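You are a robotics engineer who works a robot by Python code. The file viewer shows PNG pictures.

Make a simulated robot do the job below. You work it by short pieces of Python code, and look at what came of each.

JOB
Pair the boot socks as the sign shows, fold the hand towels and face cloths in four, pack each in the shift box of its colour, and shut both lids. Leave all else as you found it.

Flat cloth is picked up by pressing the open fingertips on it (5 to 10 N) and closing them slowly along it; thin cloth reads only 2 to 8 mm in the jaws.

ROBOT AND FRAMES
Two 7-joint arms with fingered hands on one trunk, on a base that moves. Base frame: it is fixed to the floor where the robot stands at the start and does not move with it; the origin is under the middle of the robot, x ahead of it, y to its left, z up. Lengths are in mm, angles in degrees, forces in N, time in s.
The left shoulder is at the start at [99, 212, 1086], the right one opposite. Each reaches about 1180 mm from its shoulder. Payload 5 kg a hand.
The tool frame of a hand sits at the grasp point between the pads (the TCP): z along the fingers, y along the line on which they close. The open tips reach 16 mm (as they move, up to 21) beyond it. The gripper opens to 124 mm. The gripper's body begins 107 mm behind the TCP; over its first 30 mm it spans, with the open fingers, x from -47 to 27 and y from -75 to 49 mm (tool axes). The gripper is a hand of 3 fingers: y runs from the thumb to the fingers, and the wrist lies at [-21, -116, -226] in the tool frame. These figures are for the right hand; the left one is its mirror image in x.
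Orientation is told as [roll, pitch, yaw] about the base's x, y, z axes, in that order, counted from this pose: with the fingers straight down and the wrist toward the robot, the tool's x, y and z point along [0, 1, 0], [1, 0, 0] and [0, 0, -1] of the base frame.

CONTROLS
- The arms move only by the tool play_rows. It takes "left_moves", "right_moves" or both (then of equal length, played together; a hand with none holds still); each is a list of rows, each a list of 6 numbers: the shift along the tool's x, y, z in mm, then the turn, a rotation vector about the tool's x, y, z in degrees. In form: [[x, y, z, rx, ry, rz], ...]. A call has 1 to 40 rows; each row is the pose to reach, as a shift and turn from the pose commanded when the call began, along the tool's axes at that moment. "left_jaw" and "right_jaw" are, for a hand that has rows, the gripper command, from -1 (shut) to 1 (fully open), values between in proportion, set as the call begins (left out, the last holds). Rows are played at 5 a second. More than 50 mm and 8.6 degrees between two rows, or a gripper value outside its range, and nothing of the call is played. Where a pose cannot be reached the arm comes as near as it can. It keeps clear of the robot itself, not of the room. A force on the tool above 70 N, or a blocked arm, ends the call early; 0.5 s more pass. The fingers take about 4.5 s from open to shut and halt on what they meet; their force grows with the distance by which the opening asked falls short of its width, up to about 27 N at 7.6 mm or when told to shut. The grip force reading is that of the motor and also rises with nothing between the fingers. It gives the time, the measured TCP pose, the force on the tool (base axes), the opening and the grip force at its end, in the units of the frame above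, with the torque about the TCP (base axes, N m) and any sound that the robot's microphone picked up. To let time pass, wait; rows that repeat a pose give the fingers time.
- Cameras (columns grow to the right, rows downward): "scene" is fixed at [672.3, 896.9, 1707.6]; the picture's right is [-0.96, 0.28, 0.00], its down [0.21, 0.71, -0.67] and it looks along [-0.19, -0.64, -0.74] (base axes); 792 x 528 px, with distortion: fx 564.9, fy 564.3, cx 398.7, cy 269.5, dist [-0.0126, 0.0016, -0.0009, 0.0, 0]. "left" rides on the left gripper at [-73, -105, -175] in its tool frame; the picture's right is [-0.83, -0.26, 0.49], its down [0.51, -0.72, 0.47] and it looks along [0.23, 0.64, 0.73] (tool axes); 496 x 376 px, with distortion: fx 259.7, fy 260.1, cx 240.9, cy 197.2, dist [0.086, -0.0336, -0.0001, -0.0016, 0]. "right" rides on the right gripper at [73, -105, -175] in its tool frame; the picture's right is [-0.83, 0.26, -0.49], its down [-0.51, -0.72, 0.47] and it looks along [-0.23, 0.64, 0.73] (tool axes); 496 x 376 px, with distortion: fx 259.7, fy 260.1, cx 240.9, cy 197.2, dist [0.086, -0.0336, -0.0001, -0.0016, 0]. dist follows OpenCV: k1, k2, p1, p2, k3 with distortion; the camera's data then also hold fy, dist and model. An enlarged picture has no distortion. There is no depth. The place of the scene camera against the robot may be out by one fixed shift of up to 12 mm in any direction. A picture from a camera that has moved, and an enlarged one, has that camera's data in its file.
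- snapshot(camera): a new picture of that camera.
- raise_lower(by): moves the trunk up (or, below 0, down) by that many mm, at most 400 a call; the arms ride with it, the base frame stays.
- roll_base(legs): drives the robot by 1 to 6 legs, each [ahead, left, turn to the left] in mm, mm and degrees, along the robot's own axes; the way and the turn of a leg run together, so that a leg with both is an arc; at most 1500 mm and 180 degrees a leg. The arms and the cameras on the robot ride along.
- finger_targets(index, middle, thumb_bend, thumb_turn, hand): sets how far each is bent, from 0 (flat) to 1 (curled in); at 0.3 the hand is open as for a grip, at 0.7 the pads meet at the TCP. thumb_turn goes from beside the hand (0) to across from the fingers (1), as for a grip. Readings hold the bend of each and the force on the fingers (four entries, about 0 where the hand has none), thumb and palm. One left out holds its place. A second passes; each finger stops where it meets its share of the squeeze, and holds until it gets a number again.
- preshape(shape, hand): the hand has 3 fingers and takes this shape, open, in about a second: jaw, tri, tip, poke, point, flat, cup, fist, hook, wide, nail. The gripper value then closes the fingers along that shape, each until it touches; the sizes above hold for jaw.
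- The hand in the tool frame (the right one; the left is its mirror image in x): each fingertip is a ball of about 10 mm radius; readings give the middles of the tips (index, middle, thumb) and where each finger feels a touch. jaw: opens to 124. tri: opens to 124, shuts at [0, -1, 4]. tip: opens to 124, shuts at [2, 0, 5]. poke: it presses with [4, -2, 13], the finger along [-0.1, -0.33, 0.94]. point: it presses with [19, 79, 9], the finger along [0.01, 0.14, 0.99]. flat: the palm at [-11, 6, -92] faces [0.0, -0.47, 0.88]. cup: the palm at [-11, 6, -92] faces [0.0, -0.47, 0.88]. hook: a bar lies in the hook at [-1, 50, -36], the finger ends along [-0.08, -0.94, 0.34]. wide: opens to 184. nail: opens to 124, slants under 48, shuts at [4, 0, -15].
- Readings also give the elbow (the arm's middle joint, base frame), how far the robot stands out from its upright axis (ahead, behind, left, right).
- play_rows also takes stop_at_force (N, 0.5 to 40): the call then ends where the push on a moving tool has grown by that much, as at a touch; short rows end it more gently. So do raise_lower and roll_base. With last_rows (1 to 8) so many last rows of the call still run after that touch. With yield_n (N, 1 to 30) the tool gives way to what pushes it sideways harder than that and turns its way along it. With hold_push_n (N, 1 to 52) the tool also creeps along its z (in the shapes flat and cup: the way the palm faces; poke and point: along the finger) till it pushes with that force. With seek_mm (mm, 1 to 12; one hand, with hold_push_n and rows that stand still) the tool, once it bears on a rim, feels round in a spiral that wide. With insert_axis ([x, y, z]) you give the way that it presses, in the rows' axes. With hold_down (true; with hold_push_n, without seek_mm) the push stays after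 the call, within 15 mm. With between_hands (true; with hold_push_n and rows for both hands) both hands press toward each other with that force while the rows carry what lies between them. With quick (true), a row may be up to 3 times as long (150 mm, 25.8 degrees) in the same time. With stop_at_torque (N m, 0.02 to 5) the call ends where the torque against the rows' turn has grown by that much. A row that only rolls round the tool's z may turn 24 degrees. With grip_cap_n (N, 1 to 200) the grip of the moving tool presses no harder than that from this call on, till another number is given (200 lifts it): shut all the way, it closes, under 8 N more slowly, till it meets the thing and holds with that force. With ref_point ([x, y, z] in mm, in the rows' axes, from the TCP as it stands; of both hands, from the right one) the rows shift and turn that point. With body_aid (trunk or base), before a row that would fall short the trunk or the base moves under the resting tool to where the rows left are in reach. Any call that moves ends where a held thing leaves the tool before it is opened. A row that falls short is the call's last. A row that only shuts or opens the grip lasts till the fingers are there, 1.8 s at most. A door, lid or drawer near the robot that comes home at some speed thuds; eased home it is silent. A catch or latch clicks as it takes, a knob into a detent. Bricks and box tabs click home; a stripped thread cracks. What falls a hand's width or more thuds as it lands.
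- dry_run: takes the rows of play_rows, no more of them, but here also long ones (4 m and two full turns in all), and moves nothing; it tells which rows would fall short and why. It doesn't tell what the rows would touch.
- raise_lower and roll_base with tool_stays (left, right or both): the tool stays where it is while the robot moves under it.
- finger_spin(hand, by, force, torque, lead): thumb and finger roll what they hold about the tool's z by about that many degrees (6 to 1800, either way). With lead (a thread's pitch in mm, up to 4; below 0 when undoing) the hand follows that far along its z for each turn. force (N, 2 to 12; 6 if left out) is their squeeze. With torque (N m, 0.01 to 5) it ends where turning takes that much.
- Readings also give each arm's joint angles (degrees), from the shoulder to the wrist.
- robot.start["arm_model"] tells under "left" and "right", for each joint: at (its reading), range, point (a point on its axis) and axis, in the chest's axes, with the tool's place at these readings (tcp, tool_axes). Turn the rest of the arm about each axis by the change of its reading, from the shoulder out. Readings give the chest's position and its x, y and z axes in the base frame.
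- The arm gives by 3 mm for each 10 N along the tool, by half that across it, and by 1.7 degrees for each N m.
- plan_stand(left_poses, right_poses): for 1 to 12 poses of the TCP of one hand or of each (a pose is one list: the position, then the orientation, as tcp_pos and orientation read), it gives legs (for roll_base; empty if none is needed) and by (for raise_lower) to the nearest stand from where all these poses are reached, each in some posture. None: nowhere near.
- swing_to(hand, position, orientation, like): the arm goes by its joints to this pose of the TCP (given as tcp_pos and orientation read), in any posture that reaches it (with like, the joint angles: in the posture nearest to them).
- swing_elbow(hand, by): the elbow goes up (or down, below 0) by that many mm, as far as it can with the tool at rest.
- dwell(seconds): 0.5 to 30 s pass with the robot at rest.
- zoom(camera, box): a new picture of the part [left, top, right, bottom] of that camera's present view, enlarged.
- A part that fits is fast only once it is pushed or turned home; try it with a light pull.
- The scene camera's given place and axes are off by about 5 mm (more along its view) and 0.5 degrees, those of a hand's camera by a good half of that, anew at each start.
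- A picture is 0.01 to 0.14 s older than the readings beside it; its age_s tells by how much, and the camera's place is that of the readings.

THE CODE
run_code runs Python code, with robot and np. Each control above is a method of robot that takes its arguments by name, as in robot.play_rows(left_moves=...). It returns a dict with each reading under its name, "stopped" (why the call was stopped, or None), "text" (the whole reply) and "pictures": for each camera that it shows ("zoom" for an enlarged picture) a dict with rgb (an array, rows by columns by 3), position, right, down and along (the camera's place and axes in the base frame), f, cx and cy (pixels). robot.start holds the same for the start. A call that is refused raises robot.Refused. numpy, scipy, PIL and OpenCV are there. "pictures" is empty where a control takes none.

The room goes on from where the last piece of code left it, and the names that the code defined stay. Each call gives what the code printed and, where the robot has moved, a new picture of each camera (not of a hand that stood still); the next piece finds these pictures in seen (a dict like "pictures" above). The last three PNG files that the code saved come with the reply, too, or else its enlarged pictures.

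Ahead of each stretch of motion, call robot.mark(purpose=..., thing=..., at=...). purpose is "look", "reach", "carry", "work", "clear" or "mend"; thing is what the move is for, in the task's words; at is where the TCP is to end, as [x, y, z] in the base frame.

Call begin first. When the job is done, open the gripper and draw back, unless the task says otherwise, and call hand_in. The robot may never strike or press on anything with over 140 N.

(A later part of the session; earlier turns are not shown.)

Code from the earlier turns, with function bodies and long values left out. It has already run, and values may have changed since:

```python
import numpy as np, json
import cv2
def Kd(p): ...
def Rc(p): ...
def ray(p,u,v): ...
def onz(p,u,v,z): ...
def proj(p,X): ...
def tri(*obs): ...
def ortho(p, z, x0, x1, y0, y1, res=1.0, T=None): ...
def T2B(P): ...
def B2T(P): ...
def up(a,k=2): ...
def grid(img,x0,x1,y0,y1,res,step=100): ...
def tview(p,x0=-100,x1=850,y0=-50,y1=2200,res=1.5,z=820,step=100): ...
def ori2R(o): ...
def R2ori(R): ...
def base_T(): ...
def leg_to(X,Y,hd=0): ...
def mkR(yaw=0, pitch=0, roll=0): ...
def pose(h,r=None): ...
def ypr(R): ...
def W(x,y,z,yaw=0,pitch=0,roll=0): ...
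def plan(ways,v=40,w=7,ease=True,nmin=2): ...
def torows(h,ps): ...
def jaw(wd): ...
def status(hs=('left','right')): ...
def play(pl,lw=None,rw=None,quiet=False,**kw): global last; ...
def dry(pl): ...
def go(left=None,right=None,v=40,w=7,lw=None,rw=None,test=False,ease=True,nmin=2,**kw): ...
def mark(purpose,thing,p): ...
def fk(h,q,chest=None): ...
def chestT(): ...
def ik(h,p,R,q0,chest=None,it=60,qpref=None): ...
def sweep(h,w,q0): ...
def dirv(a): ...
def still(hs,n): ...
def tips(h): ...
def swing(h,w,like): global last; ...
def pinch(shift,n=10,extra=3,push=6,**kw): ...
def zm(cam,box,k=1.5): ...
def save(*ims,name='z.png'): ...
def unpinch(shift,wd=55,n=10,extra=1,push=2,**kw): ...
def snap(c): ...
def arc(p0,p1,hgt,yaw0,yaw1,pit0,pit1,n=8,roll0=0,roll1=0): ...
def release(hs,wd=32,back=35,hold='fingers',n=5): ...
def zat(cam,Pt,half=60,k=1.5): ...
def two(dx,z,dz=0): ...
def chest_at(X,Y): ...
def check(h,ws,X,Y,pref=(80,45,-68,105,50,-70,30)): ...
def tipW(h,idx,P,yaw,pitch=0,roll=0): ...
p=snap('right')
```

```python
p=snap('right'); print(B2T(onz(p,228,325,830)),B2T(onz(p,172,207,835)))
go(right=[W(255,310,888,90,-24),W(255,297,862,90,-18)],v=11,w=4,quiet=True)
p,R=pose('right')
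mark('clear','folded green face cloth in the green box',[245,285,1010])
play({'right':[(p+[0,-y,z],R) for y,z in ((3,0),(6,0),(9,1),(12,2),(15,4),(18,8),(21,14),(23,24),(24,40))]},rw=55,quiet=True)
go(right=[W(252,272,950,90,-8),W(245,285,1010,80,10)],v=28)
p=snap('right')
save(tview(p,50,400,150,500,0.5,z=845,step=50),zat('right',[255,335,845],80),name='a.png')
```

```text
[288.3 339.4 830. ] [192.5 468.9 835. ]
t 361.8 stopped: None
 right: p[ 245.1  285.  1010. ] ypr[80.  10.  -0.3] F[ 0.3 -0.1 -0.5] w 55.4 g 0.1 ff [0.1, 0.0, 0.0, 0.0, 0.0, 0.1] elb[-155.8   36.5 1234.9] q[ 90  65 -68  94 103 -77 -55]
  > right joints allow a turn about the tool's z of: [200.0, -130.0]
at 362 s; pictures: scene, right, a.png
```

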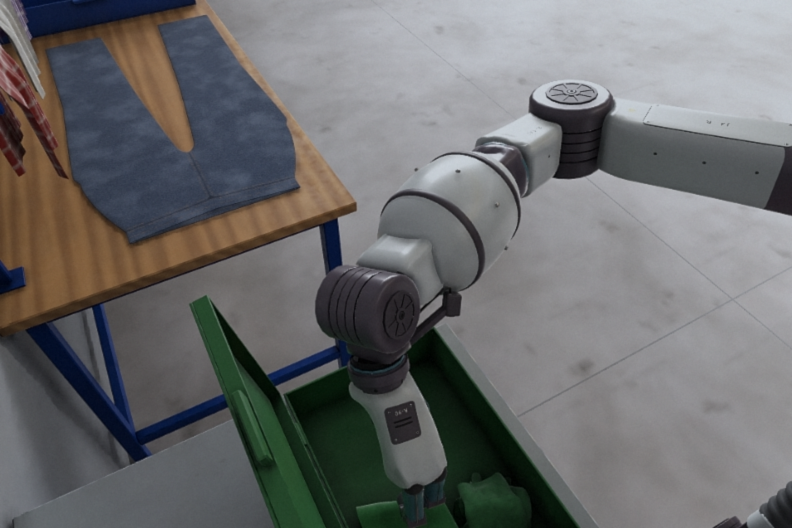

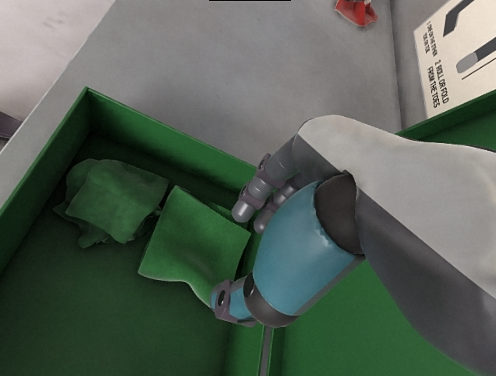

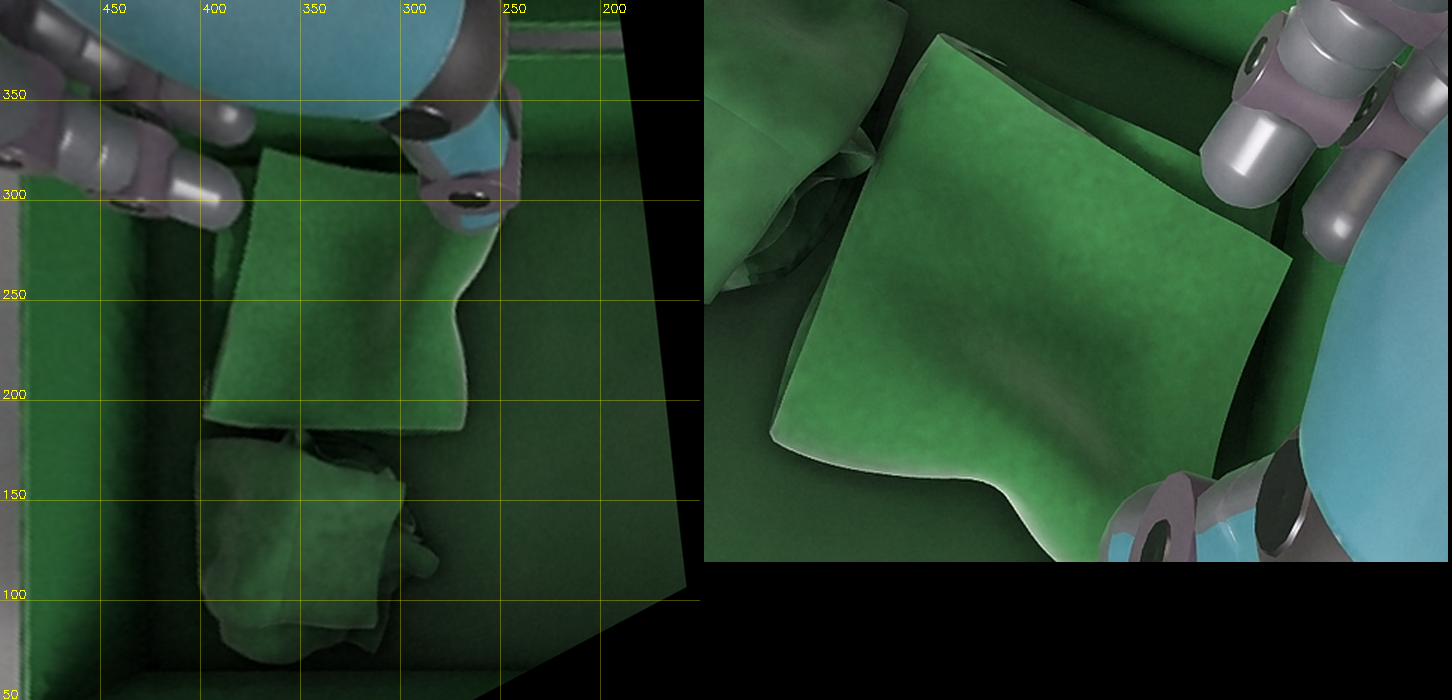

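```python
def bright(im,g=0.6): return (255*(im/255.)**g).astype(np.uint8)
save(bright(zm('right',[190,185,280,265],2)),bright(zm('right',[115,175,215,290],2)))
```

```text
at 362 s; pictures: z.png
```

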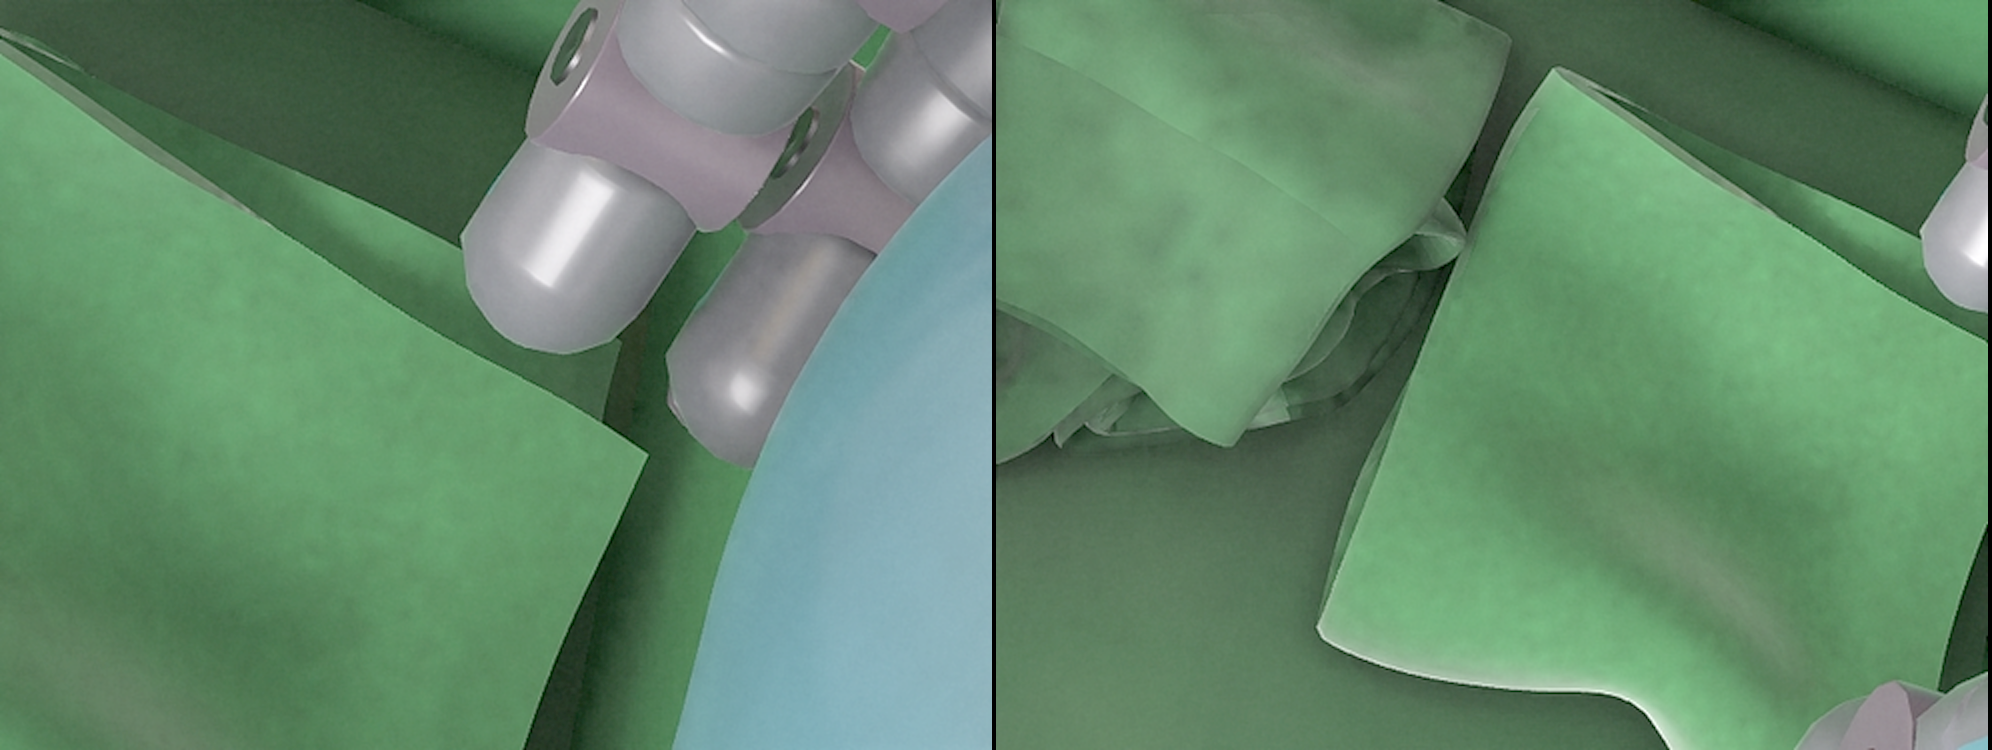

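```python
Lw=[W(330,800,1005,-35),W(380,760,1000,-20,5)]; Rw=[W(235,450,1030,40,5),W(370,535,1000,0,5)]
r=go(Lw,Rw,test=True)
mark('reach','crumpled green hand towel',[380,760,1000])
go(Lw,Rw,v=36)
def zat2(cam,Pt,half=60):
    p=snap(cam); u,v=proj(p,T2B(Pt))[0]; hh=half*376/496
    u=np.clip(u,half,496-half); v=np.clip(v,hh,376-hh)
    return robot.zoom(camera=cam,box=[float(u-half),float(v-hh),float(u+half),float(v+hh)])['pictures']['zoom']
ZL=zat2('left',[560,570,860],85); ZR=zat2('right',[560,570,860],95)
def show2(a,b,name='z.png'): save(bright(up(a['rgb']),.75),bright(up(b['rgb']),.75),name=name)
show2(ZL,ZR)
save(tview(ZL,400,750,420,770,0.5,z=840,step=50),tview(ZR,400,750,420,770,0.5,z=840,step=50),name='a.png')
```

```text
dry 13 rows: every row is in reach
left fingertips at the last pose, as now bent (base frame): [[644.0, 1105.0, 992.0], [647.0, 1128.0, 992.0], [571.0, 1123.0, 1000.0]]
right fingertips at the last pose, as now bent (base frame): [[681.0, 912.0, 992.0], [687.0, 888.0, 992.0], [609.0, 887.0, 1000.0]]
t 364.8 stopped: None
 left: p[ 380.   760.8 1000.6] ypr[-20.1   5.   -0. ] F[0.3 0.  0. ] w 55.4 g 0.1 ff [0.0, 0.0, 0.0, 0.1, 0.0, 0.0] elb[  -0.9 1137.  1189. ] q[ 92  36 -72  92  58 -70  34]
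 right: p[ 368.6  535.8 1000.3] ypr[-0.1  5.4  0.1] F[-0.7 -0.4 -0.6] w 55.4 g 0.1 ff [0.1, 0.0, 0.0, 0.0, 0.0, 0.1] elb[  -8.7  174.9 1195.8] q[ 92  40 -73  97  51 -78  56]
  > left joints allow a turn about the tool's z of: [140.0, -160.0]
  > right joints allow a turn about the tool's z of: [140.0, -200.0]
at 365 s; pictures: scene, right, left, z.png, a.png
```

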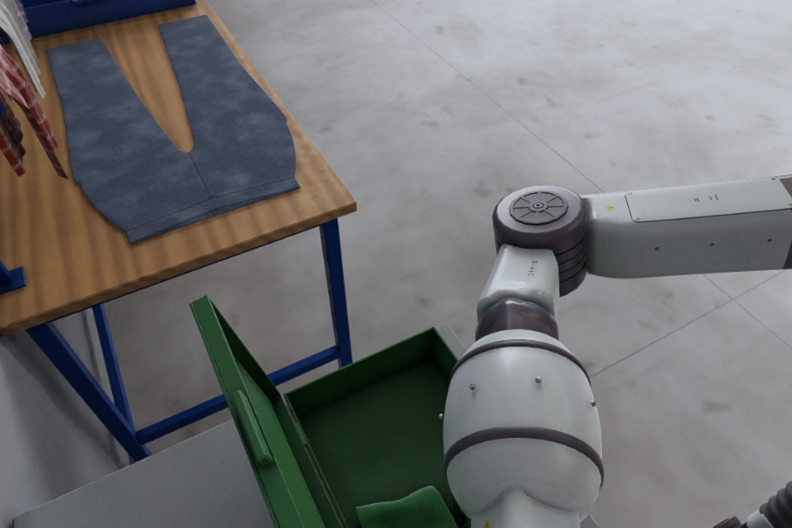

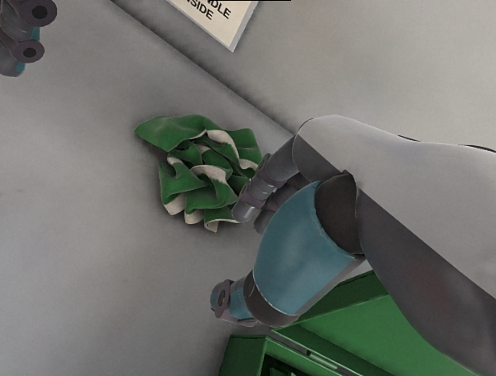

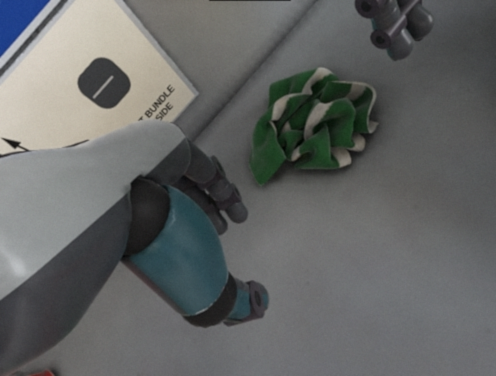

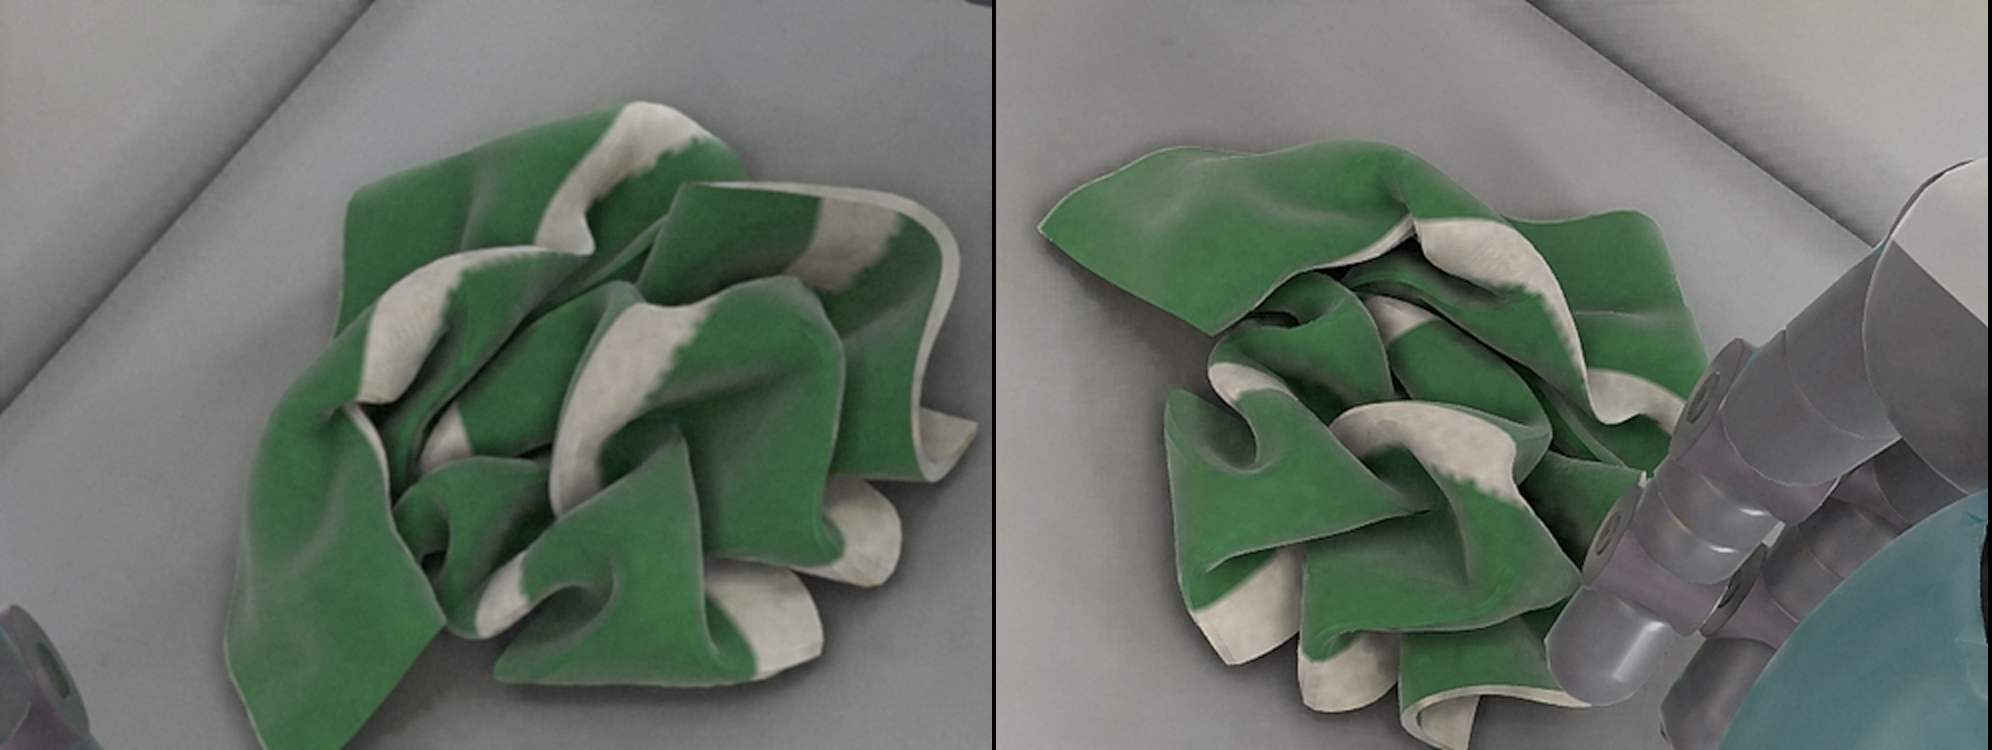

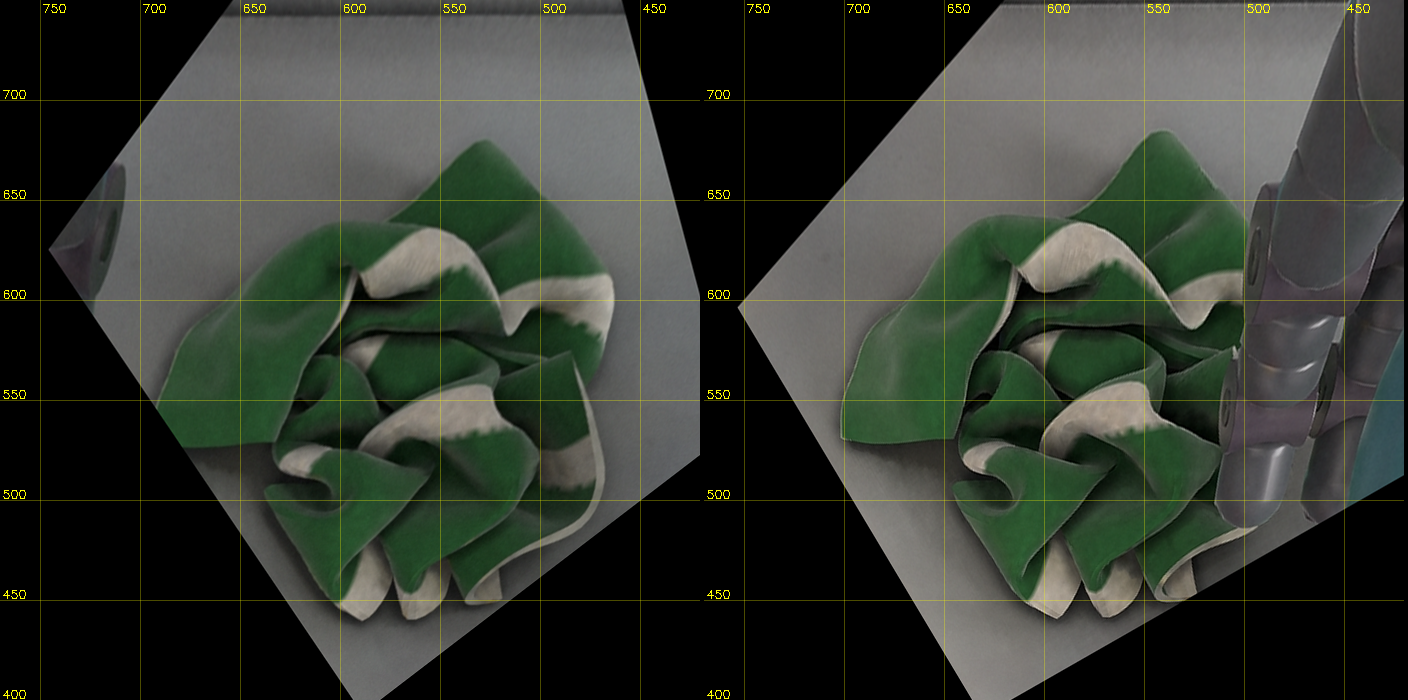

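```python
ZL=zat2('left',[520,620,845],75); ZR=zat2('right',[520,620,845],85)
def gz(z,k=2):
    im=bright(up(z['rgb'],k),.75).copy(); ov=im.copy()
    for x in range(0,im.shape[1],100): cv2.line(ov,(x,0),(x,im.shape[0]),(255,255,0),1)
    for y in range(0,im.shape[0],100): cv2.line(ov,(0,y),(im.shape[1],y),(255,255,0),1)
    im=cv2.addWeighted(ov,.2,im,.8,0)
    for x in range(0,im.shape[1],100): cv2.putText(im,str(x),(x+2,12),0,.4,(255,255,0),1)
    for y in range(100,im.shape[0],100): cv2.putText(im,str(y),(2,y-2),0,.4,(255,255,0),1)
    return im
def tz(a,b,k=2):
    X,e=tri((ZL,(a[0]+.5)/k-.5,(a[1]+.5)/k-.5),(ZR,(b[0]+.5)/k-.5,(b[1]+.5)/k-.5)); return B2T(X),e
save(gz(ZL),gz(ZR))
```

```text
at 365 s; pictures: z.png
```

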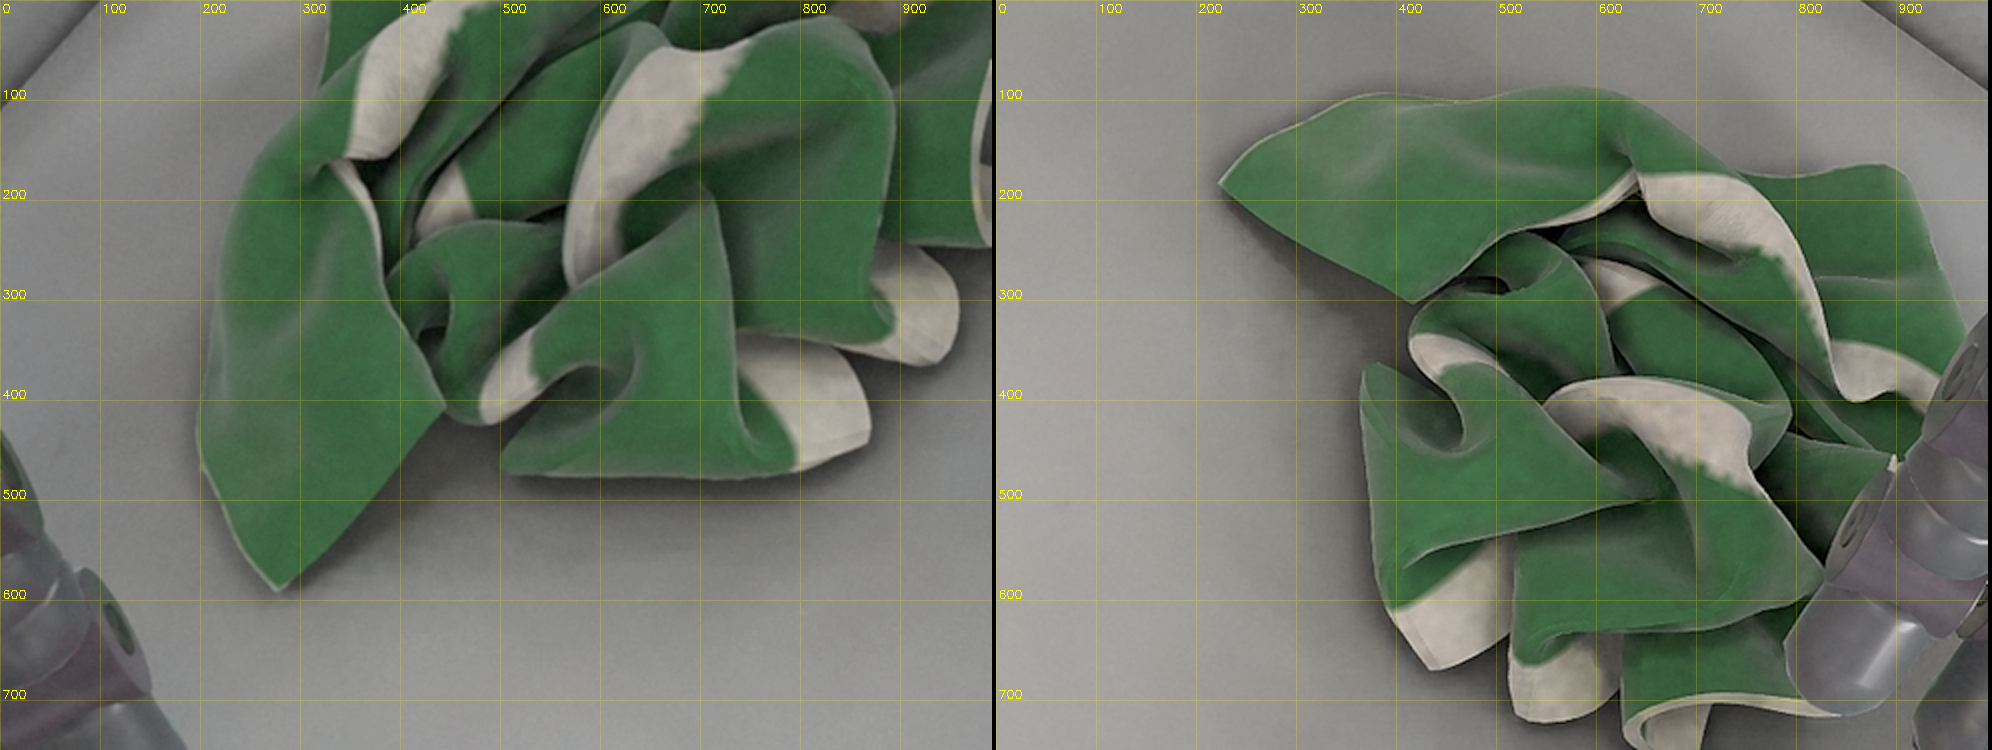

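```python
for n,a,b in [('A',(278,590),(222,184)),('kink',(445,405),(417,301)),('e2',(330,162),(636,170)),('D',(869,440),(437,669)),('p',(500,470),(380,363)),('top',(708,188),(660,497)),('e3',(198,440),(375,95))]:
    print(n,*tz(a,b))
print(B2T(onz(ZL,139,295,826)),B2T(onz(ZL,139,295,835)))
```

```text
A [515.  695.9 860.4] [1.0, 1.0]
kink [504.7 641.8 875.4] [1.1, 1.1]
e2 [560.7 614.6 896.3] [0.6, 0.6]
D [434.1 593.7 853.7] [0.8, 0.8]
p [495.4 642.4 856.9] [1.8, 1.8]
top [495.6 568.1 870.6] [1.2, 1.2]
e3 [560.3 680.5 866.2] [1.2, 1.2]
[539.3 693.1 826. ] [532.6 693.8 835. ]
at 365 s; pictures: none, as the robot has not moved
```

```python
mark('reach','corner of the green hand towel',[565,668,840])
last=robot.roll_base(legs=[leg_to(-345,820)],tool_stays='both'); status(); print(base_T())
g=np.array([539,690,0])+32.5*dirv(-38)
wl=[W(500,700,950,-32,0),W(g[0]-4,g[1]+3,895,-38,-1)]
r=go(left=wl+[W(*g[:2],836,-38,-1.5)],test=True)
go(left=wl,v=28,lw=45)
ZL=zat2('left',[560,670,840],80); ZR=zat2('right',[560,670,850],60); show2(ZL,ZR)
save(tview(ZL,450,700,550,800,0.4,z=833,step=50),name='a.png')
```

```text
t 369.1 stopped: None
 left: p[380.4 751.7 999.9] ypr[-20.7   5.1   0. ] F[0.2 0.1 0.2] w 55.4 g 0.0 ff [0.0, 0.0, 0.1, 0.1, 0.0, 0.0] elb[ 133.3 1211.8 1174. ] q[ 92  27 -75 102  50 -79  52]
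 right: p[368.6 526.5 999.9] ypr[-0.4  5.2  0.1] F[-0.4 -0.1 -0.4] w 55.4 g 0.0 ff [0.0, 0.0, 0.0, 0.1, 0.0, 0.1] elb[ -48.   201.1 1218. ] q[ 88  61 -71 111  55 -72  52]
(array([-343.9,  817.4]), -0.5499999999999989)
dry 9 rows: every row is in reach
left fingertips at the last pose, as now bent (base frame): [[839.0, 1046.0, 832.0], [849.0, 1067.0, 832.0], [774.0, 1086.0, 832.0]]
t 371.7 stopped: None
 left: p[560.9 673.1 895. ] ypr[-38.   -1.1  -0. ] F[ 0.3  0.1 -0.2] w 44.2 g 0.0 ff [0.0, 0.0, 0.0, 0.1, 0.1, 0.0] elb[ 159.4 1070.  1143.9] q[ 89  10 -75  60  59 -51  13]
  > left joints allow a turn about the tool's z of: [50.0, -100.0]
at 372 s; pictures: scene, right, left, z.png, a.png
```

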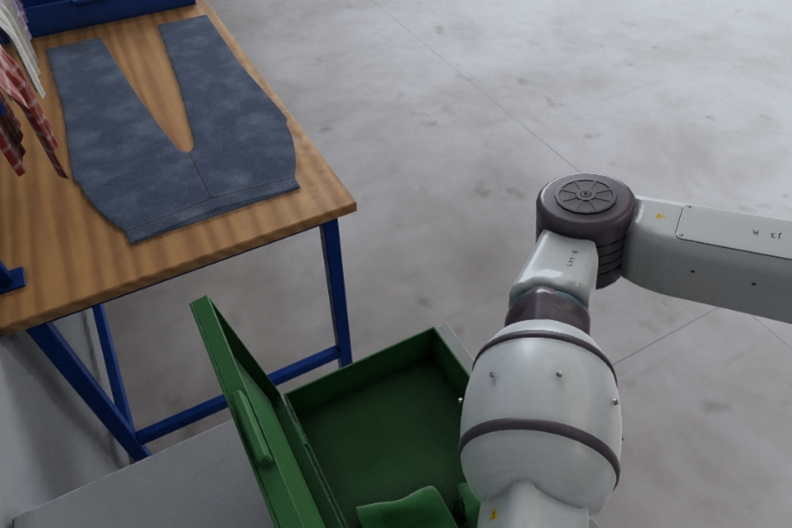

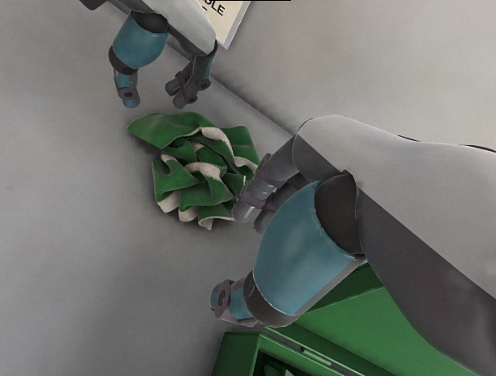

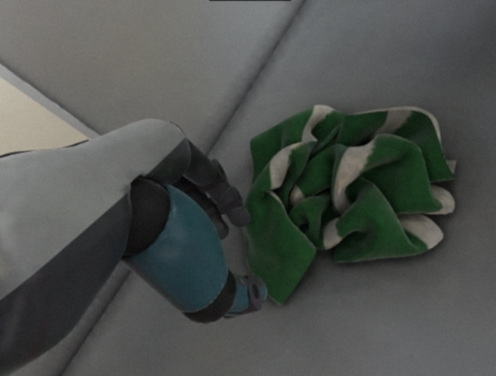

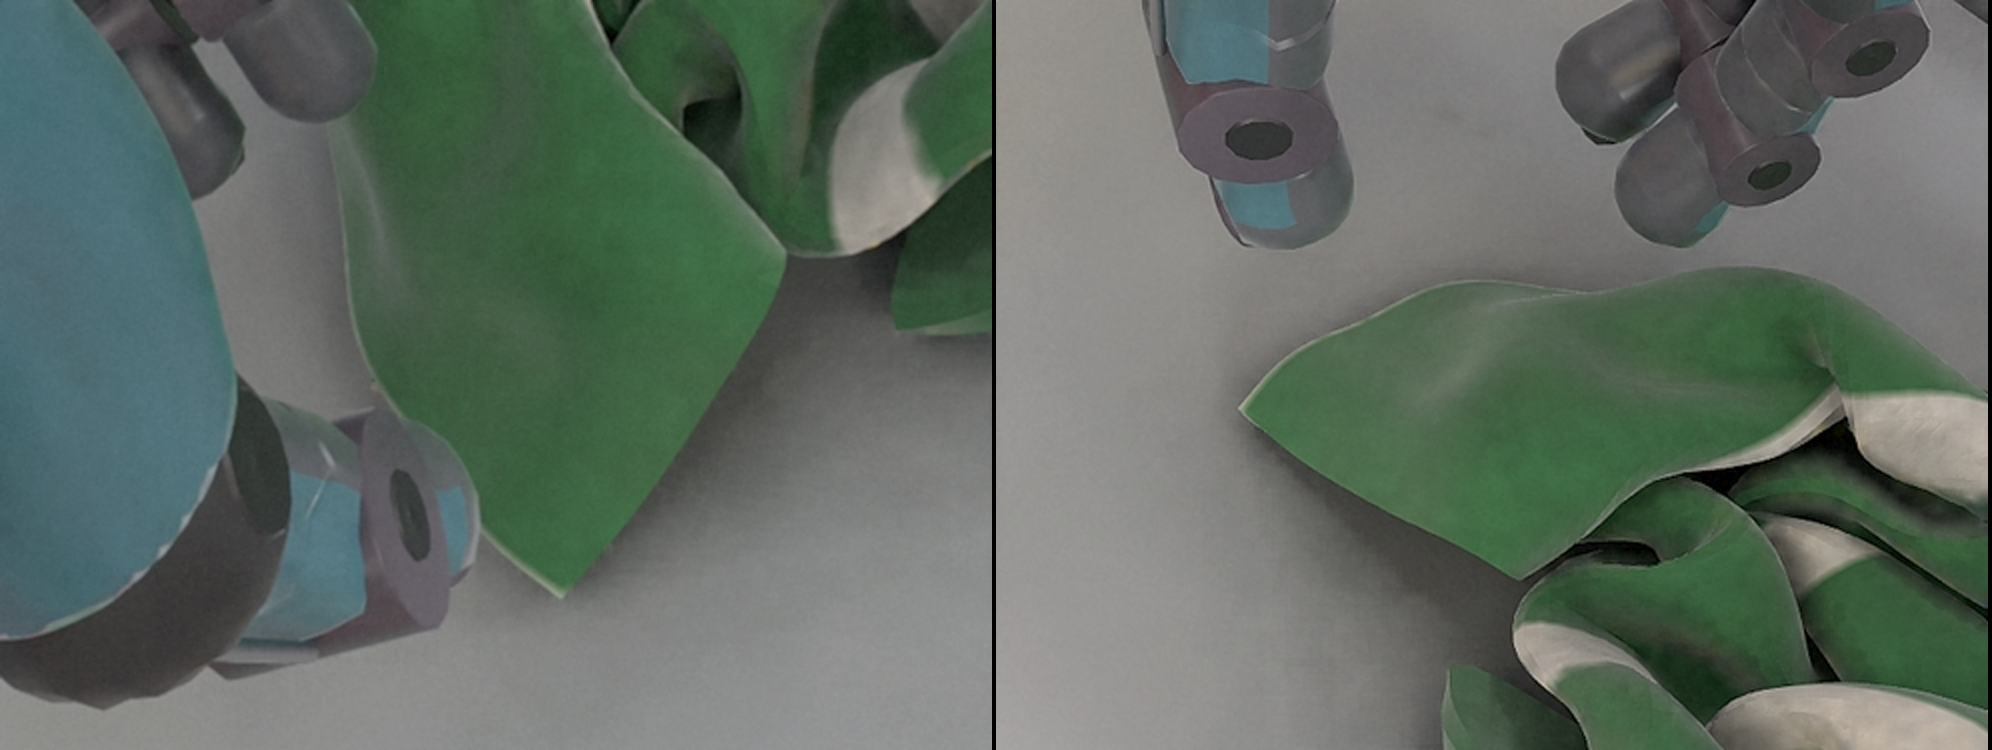

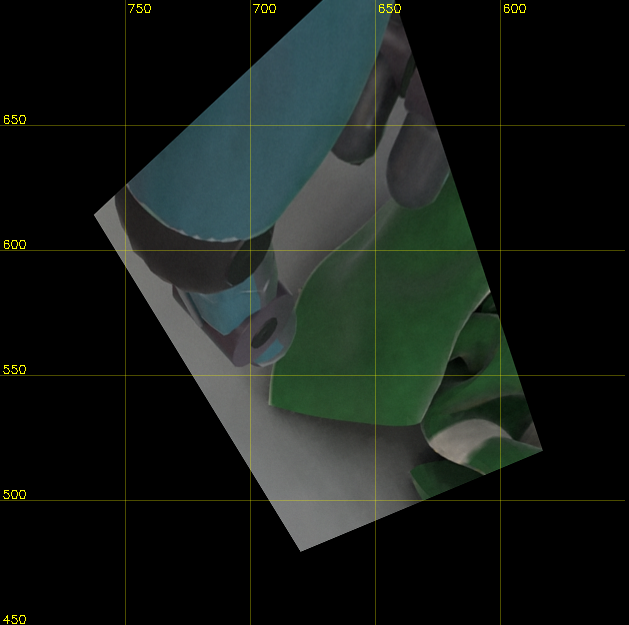

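```python
g=np.array([541,689,0])+32.5*dirv(-44)
go(left=[W(*g[:2],841,-44,-1.5)],v=16,quiet=True)
play(still(['left'],5),hold_push_n=7)
mark('work','pinch a corner of the green hand towel',[*g[:2],836])
pinch({'left':10},n=8,extra=3,push=7)
p0=pose('left')[0]
mark('work','draw the green hand towel open',[500,880,920])
go(left=[W(p0[0]-3,p0[1]+10,875,-44,0),W(p0[0]-25,p0[1]+90,915,-44,0),W(505,880,925,-44,0)],v=18)
ZL=zat2('left',[500,700,850],140); ZR=zat2('right',[520,680,850],130); show2(ZL,ZR)
```

```text
t 374.2 stopped: None
 left: p[564.5 666.1 840.8] ypr[-44.1  -1.9   0. ] F[0.4 0.5 6.3] w 44.6 g 0.0 ff [0.0, 0.0, 0.0, 0.0, 0.0, 0.0] elb[ 153.1 1046.5 1121.1] q[ 87   7 -75  52  65 -45   0]
  > left_mean force: [0.04, 0.56, 4.8]
  > right_mean force: [-0.37, -0.1, -0.5]
  > left joints allow a turn about the tool's z of: [30.0, -100.0]
t 376.9 stopped: None
 left: p[571.6 659.2 841.4] ypr[-44.1  -1.7   0.1] F[ 0.9 -0.9  6.5] w 6.9 g 27.0 ff [0.0, 0.1, 0.0, 0.0, 0.1, 0.0] elb[ 155.2 1032.  1124. ] q[ 87   5 -75  49  65 -45  -2]
  > left_mean force: [0.97, -0.41, 6.94]
  > right_mean force: [-0.29, -0.48, -0.39]
  > left joints allow a turn about the tool's z of: [30.0, -90.0]
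t 380.7 stopped: None
 left: p[505.  879.8 921.7] ypr[-44.    0.1  -0.1] F[ 0.3 -0.4 -0.3] w 6.3 g 26.9 ff [0.0, 0.0, 0.1, 0.0, 0.0, 0.0] elb[  98.2 1261.4 1147. ] q[ 86  34 -71  81  69 -55   1]
  > left joints allow a turn about the tool's z of: [100.0, -190.0]
at 381 s; pictures: scene, left, z.png
```

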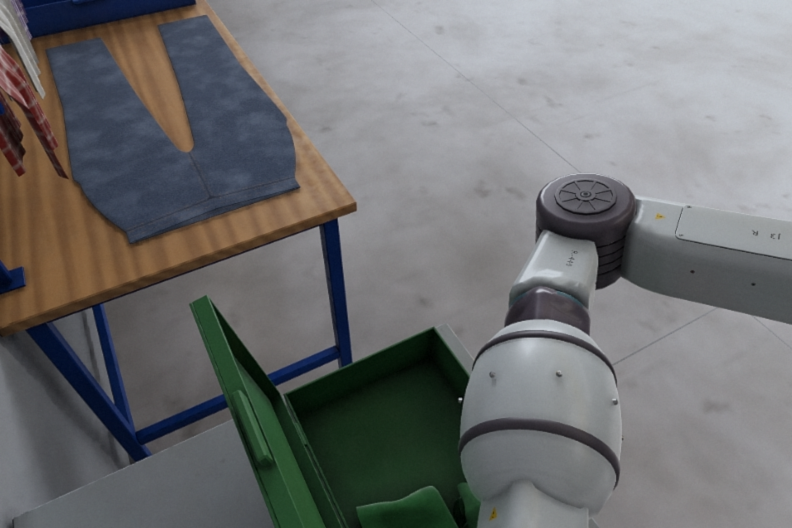

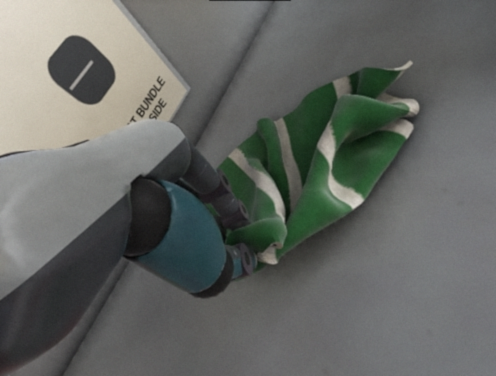

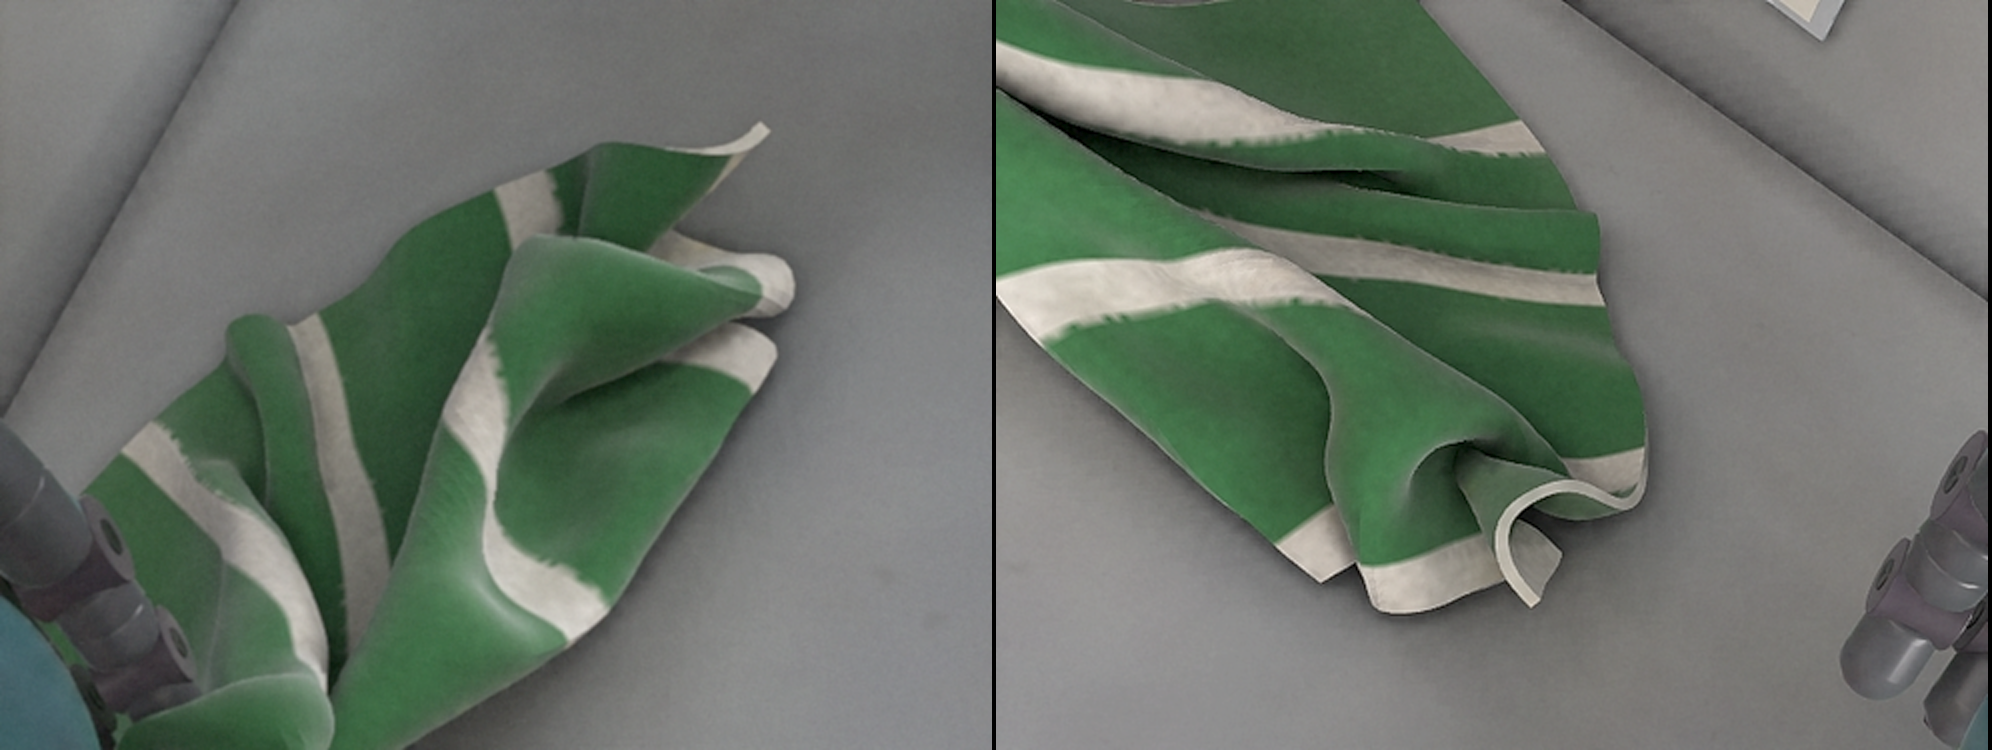

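```python
P18={c:snap(c) for c in ('left','right')}
save(tview(P18['left'],380,760,520,1000,0.55,z=830,step=50),tview(P18['right'],380,760,520,1000,0.55,z=830,step=50),name='a.png')
a=robot.zoom(camera='left',box=[200,190,330,290])['pictures']['zoom']; b=robot.zoom(camera='right',box=[0,0,200,150])['pictures']['zoom']
show2(a,b)
save(bright(up(P18['right']['rgb']),.8),name='b.png')
```

```text
at 381 s; pictures: a.png, z.png, b.png
```

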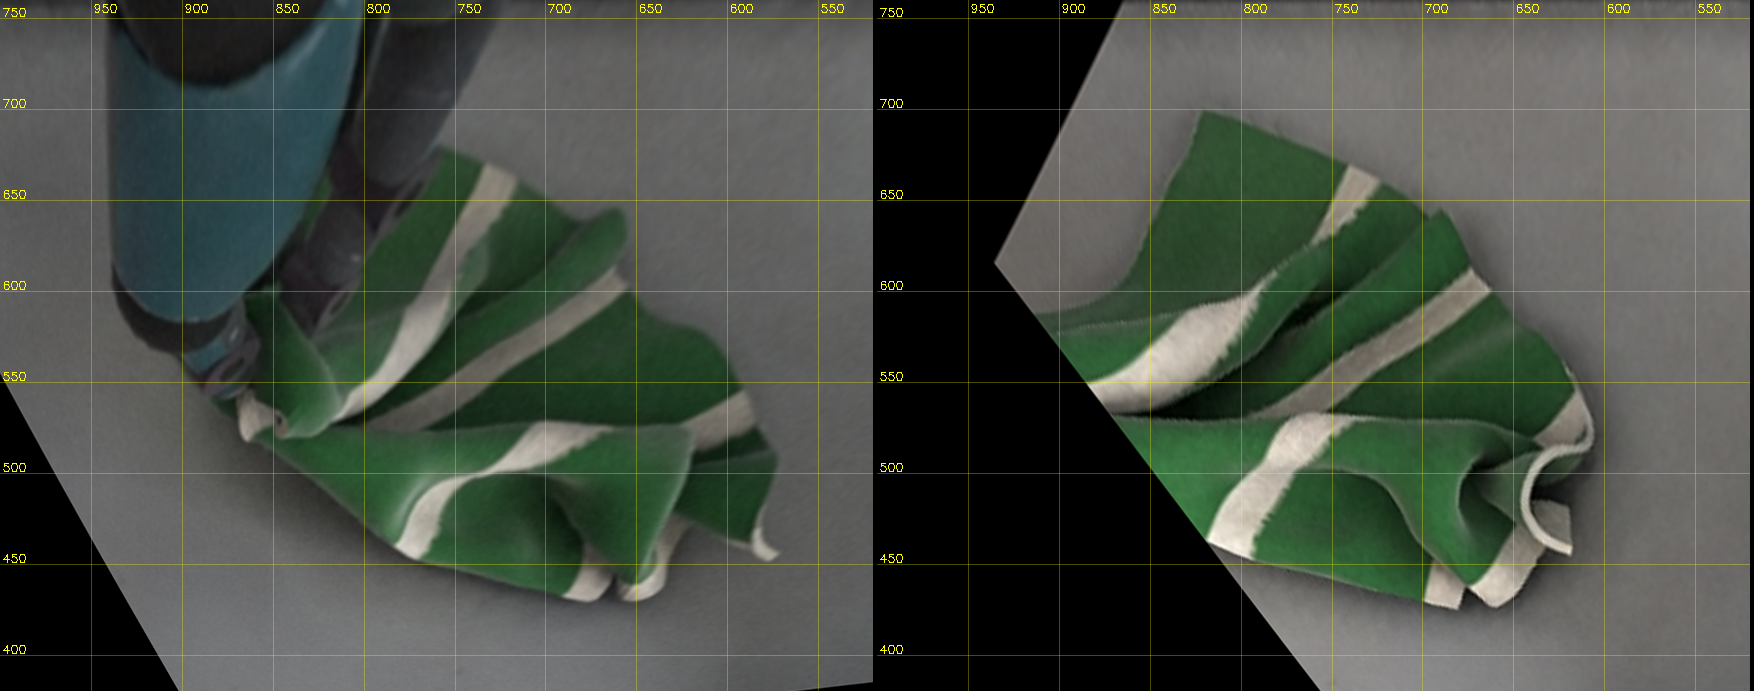

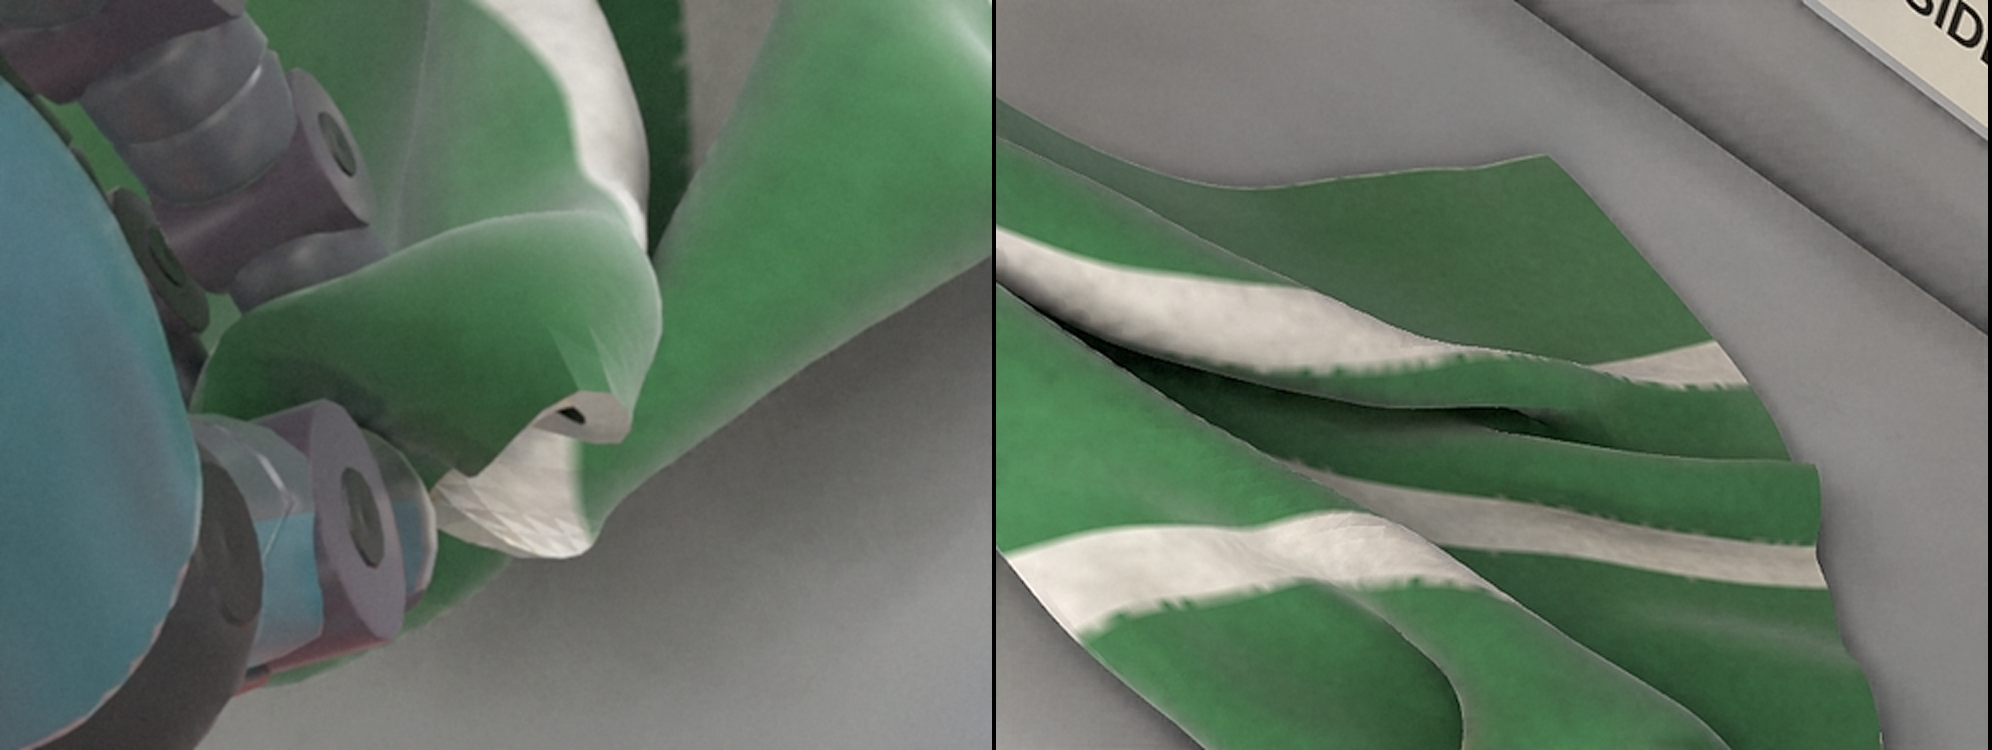

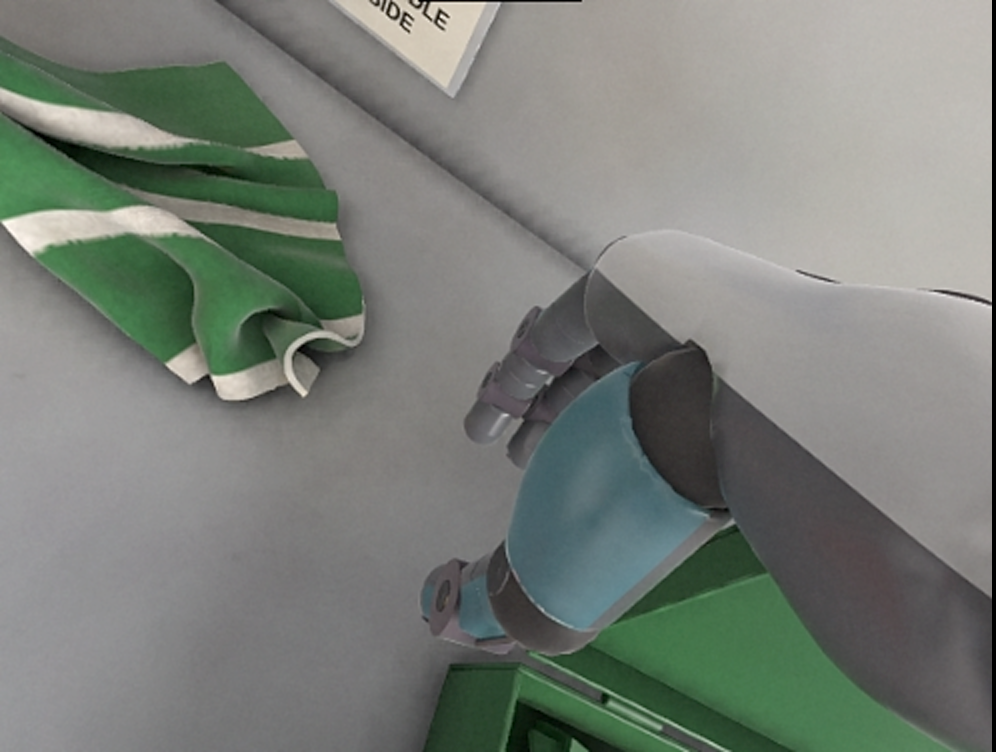

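```python
g=np.array([428,683,0])+30*dirv(58)
mark('reach','second corner of the green hand towel',[*g[:2],838])
wr=[W(405,620,960,30,0),W(g[0]-3,g[1]-6,885,56,-1)]
wl=[W(505,890,915,-44,0),W(505,900,900,-44,0)]
r=go(wl+[wl[-1]],wr+[W(*g[:2],840,58,-1.5)],test=True)
go(right=wr,v=26,rw=40)
ZR=zat2('right',[440,700,835],90); save(bright(up(ZR['rgb']),.75),tview(ZR,380,560,600,820,0.3,z=828,step=25))
```

```text
dry 11 rows: every row is in reach
left fingertips at the last pose, as now bent (base frame): [[708.0, 1266.0, 896.0], [718.0, 1290.0, 896.0], [694.0, 1285.0, 898.0]]
right fingertips at the last pose, as now bent (base frame): [[687.0, 1118.0, 836.0], [711.0, 1111.0, 836.0], [670.0, 1044.0, 835.0]]
t 383.5 stopped: None
 right: p[440.7 702.6 884.2] ypr[56.  -1.1  0.1] F[ 0.2 -0.  -0.5] w 38.3 g 0.1 ff [0.1, 0.0, 0.0, 0.0, 0.1, 0.0] elb[  52.  310. 1150.] q[ 84  42 -76  88  81 -49 -16]
  > right joints allow a turn about the tool's z of: [180.0, -150.0]
at 383 s; pictures: scene, right, z.png
```

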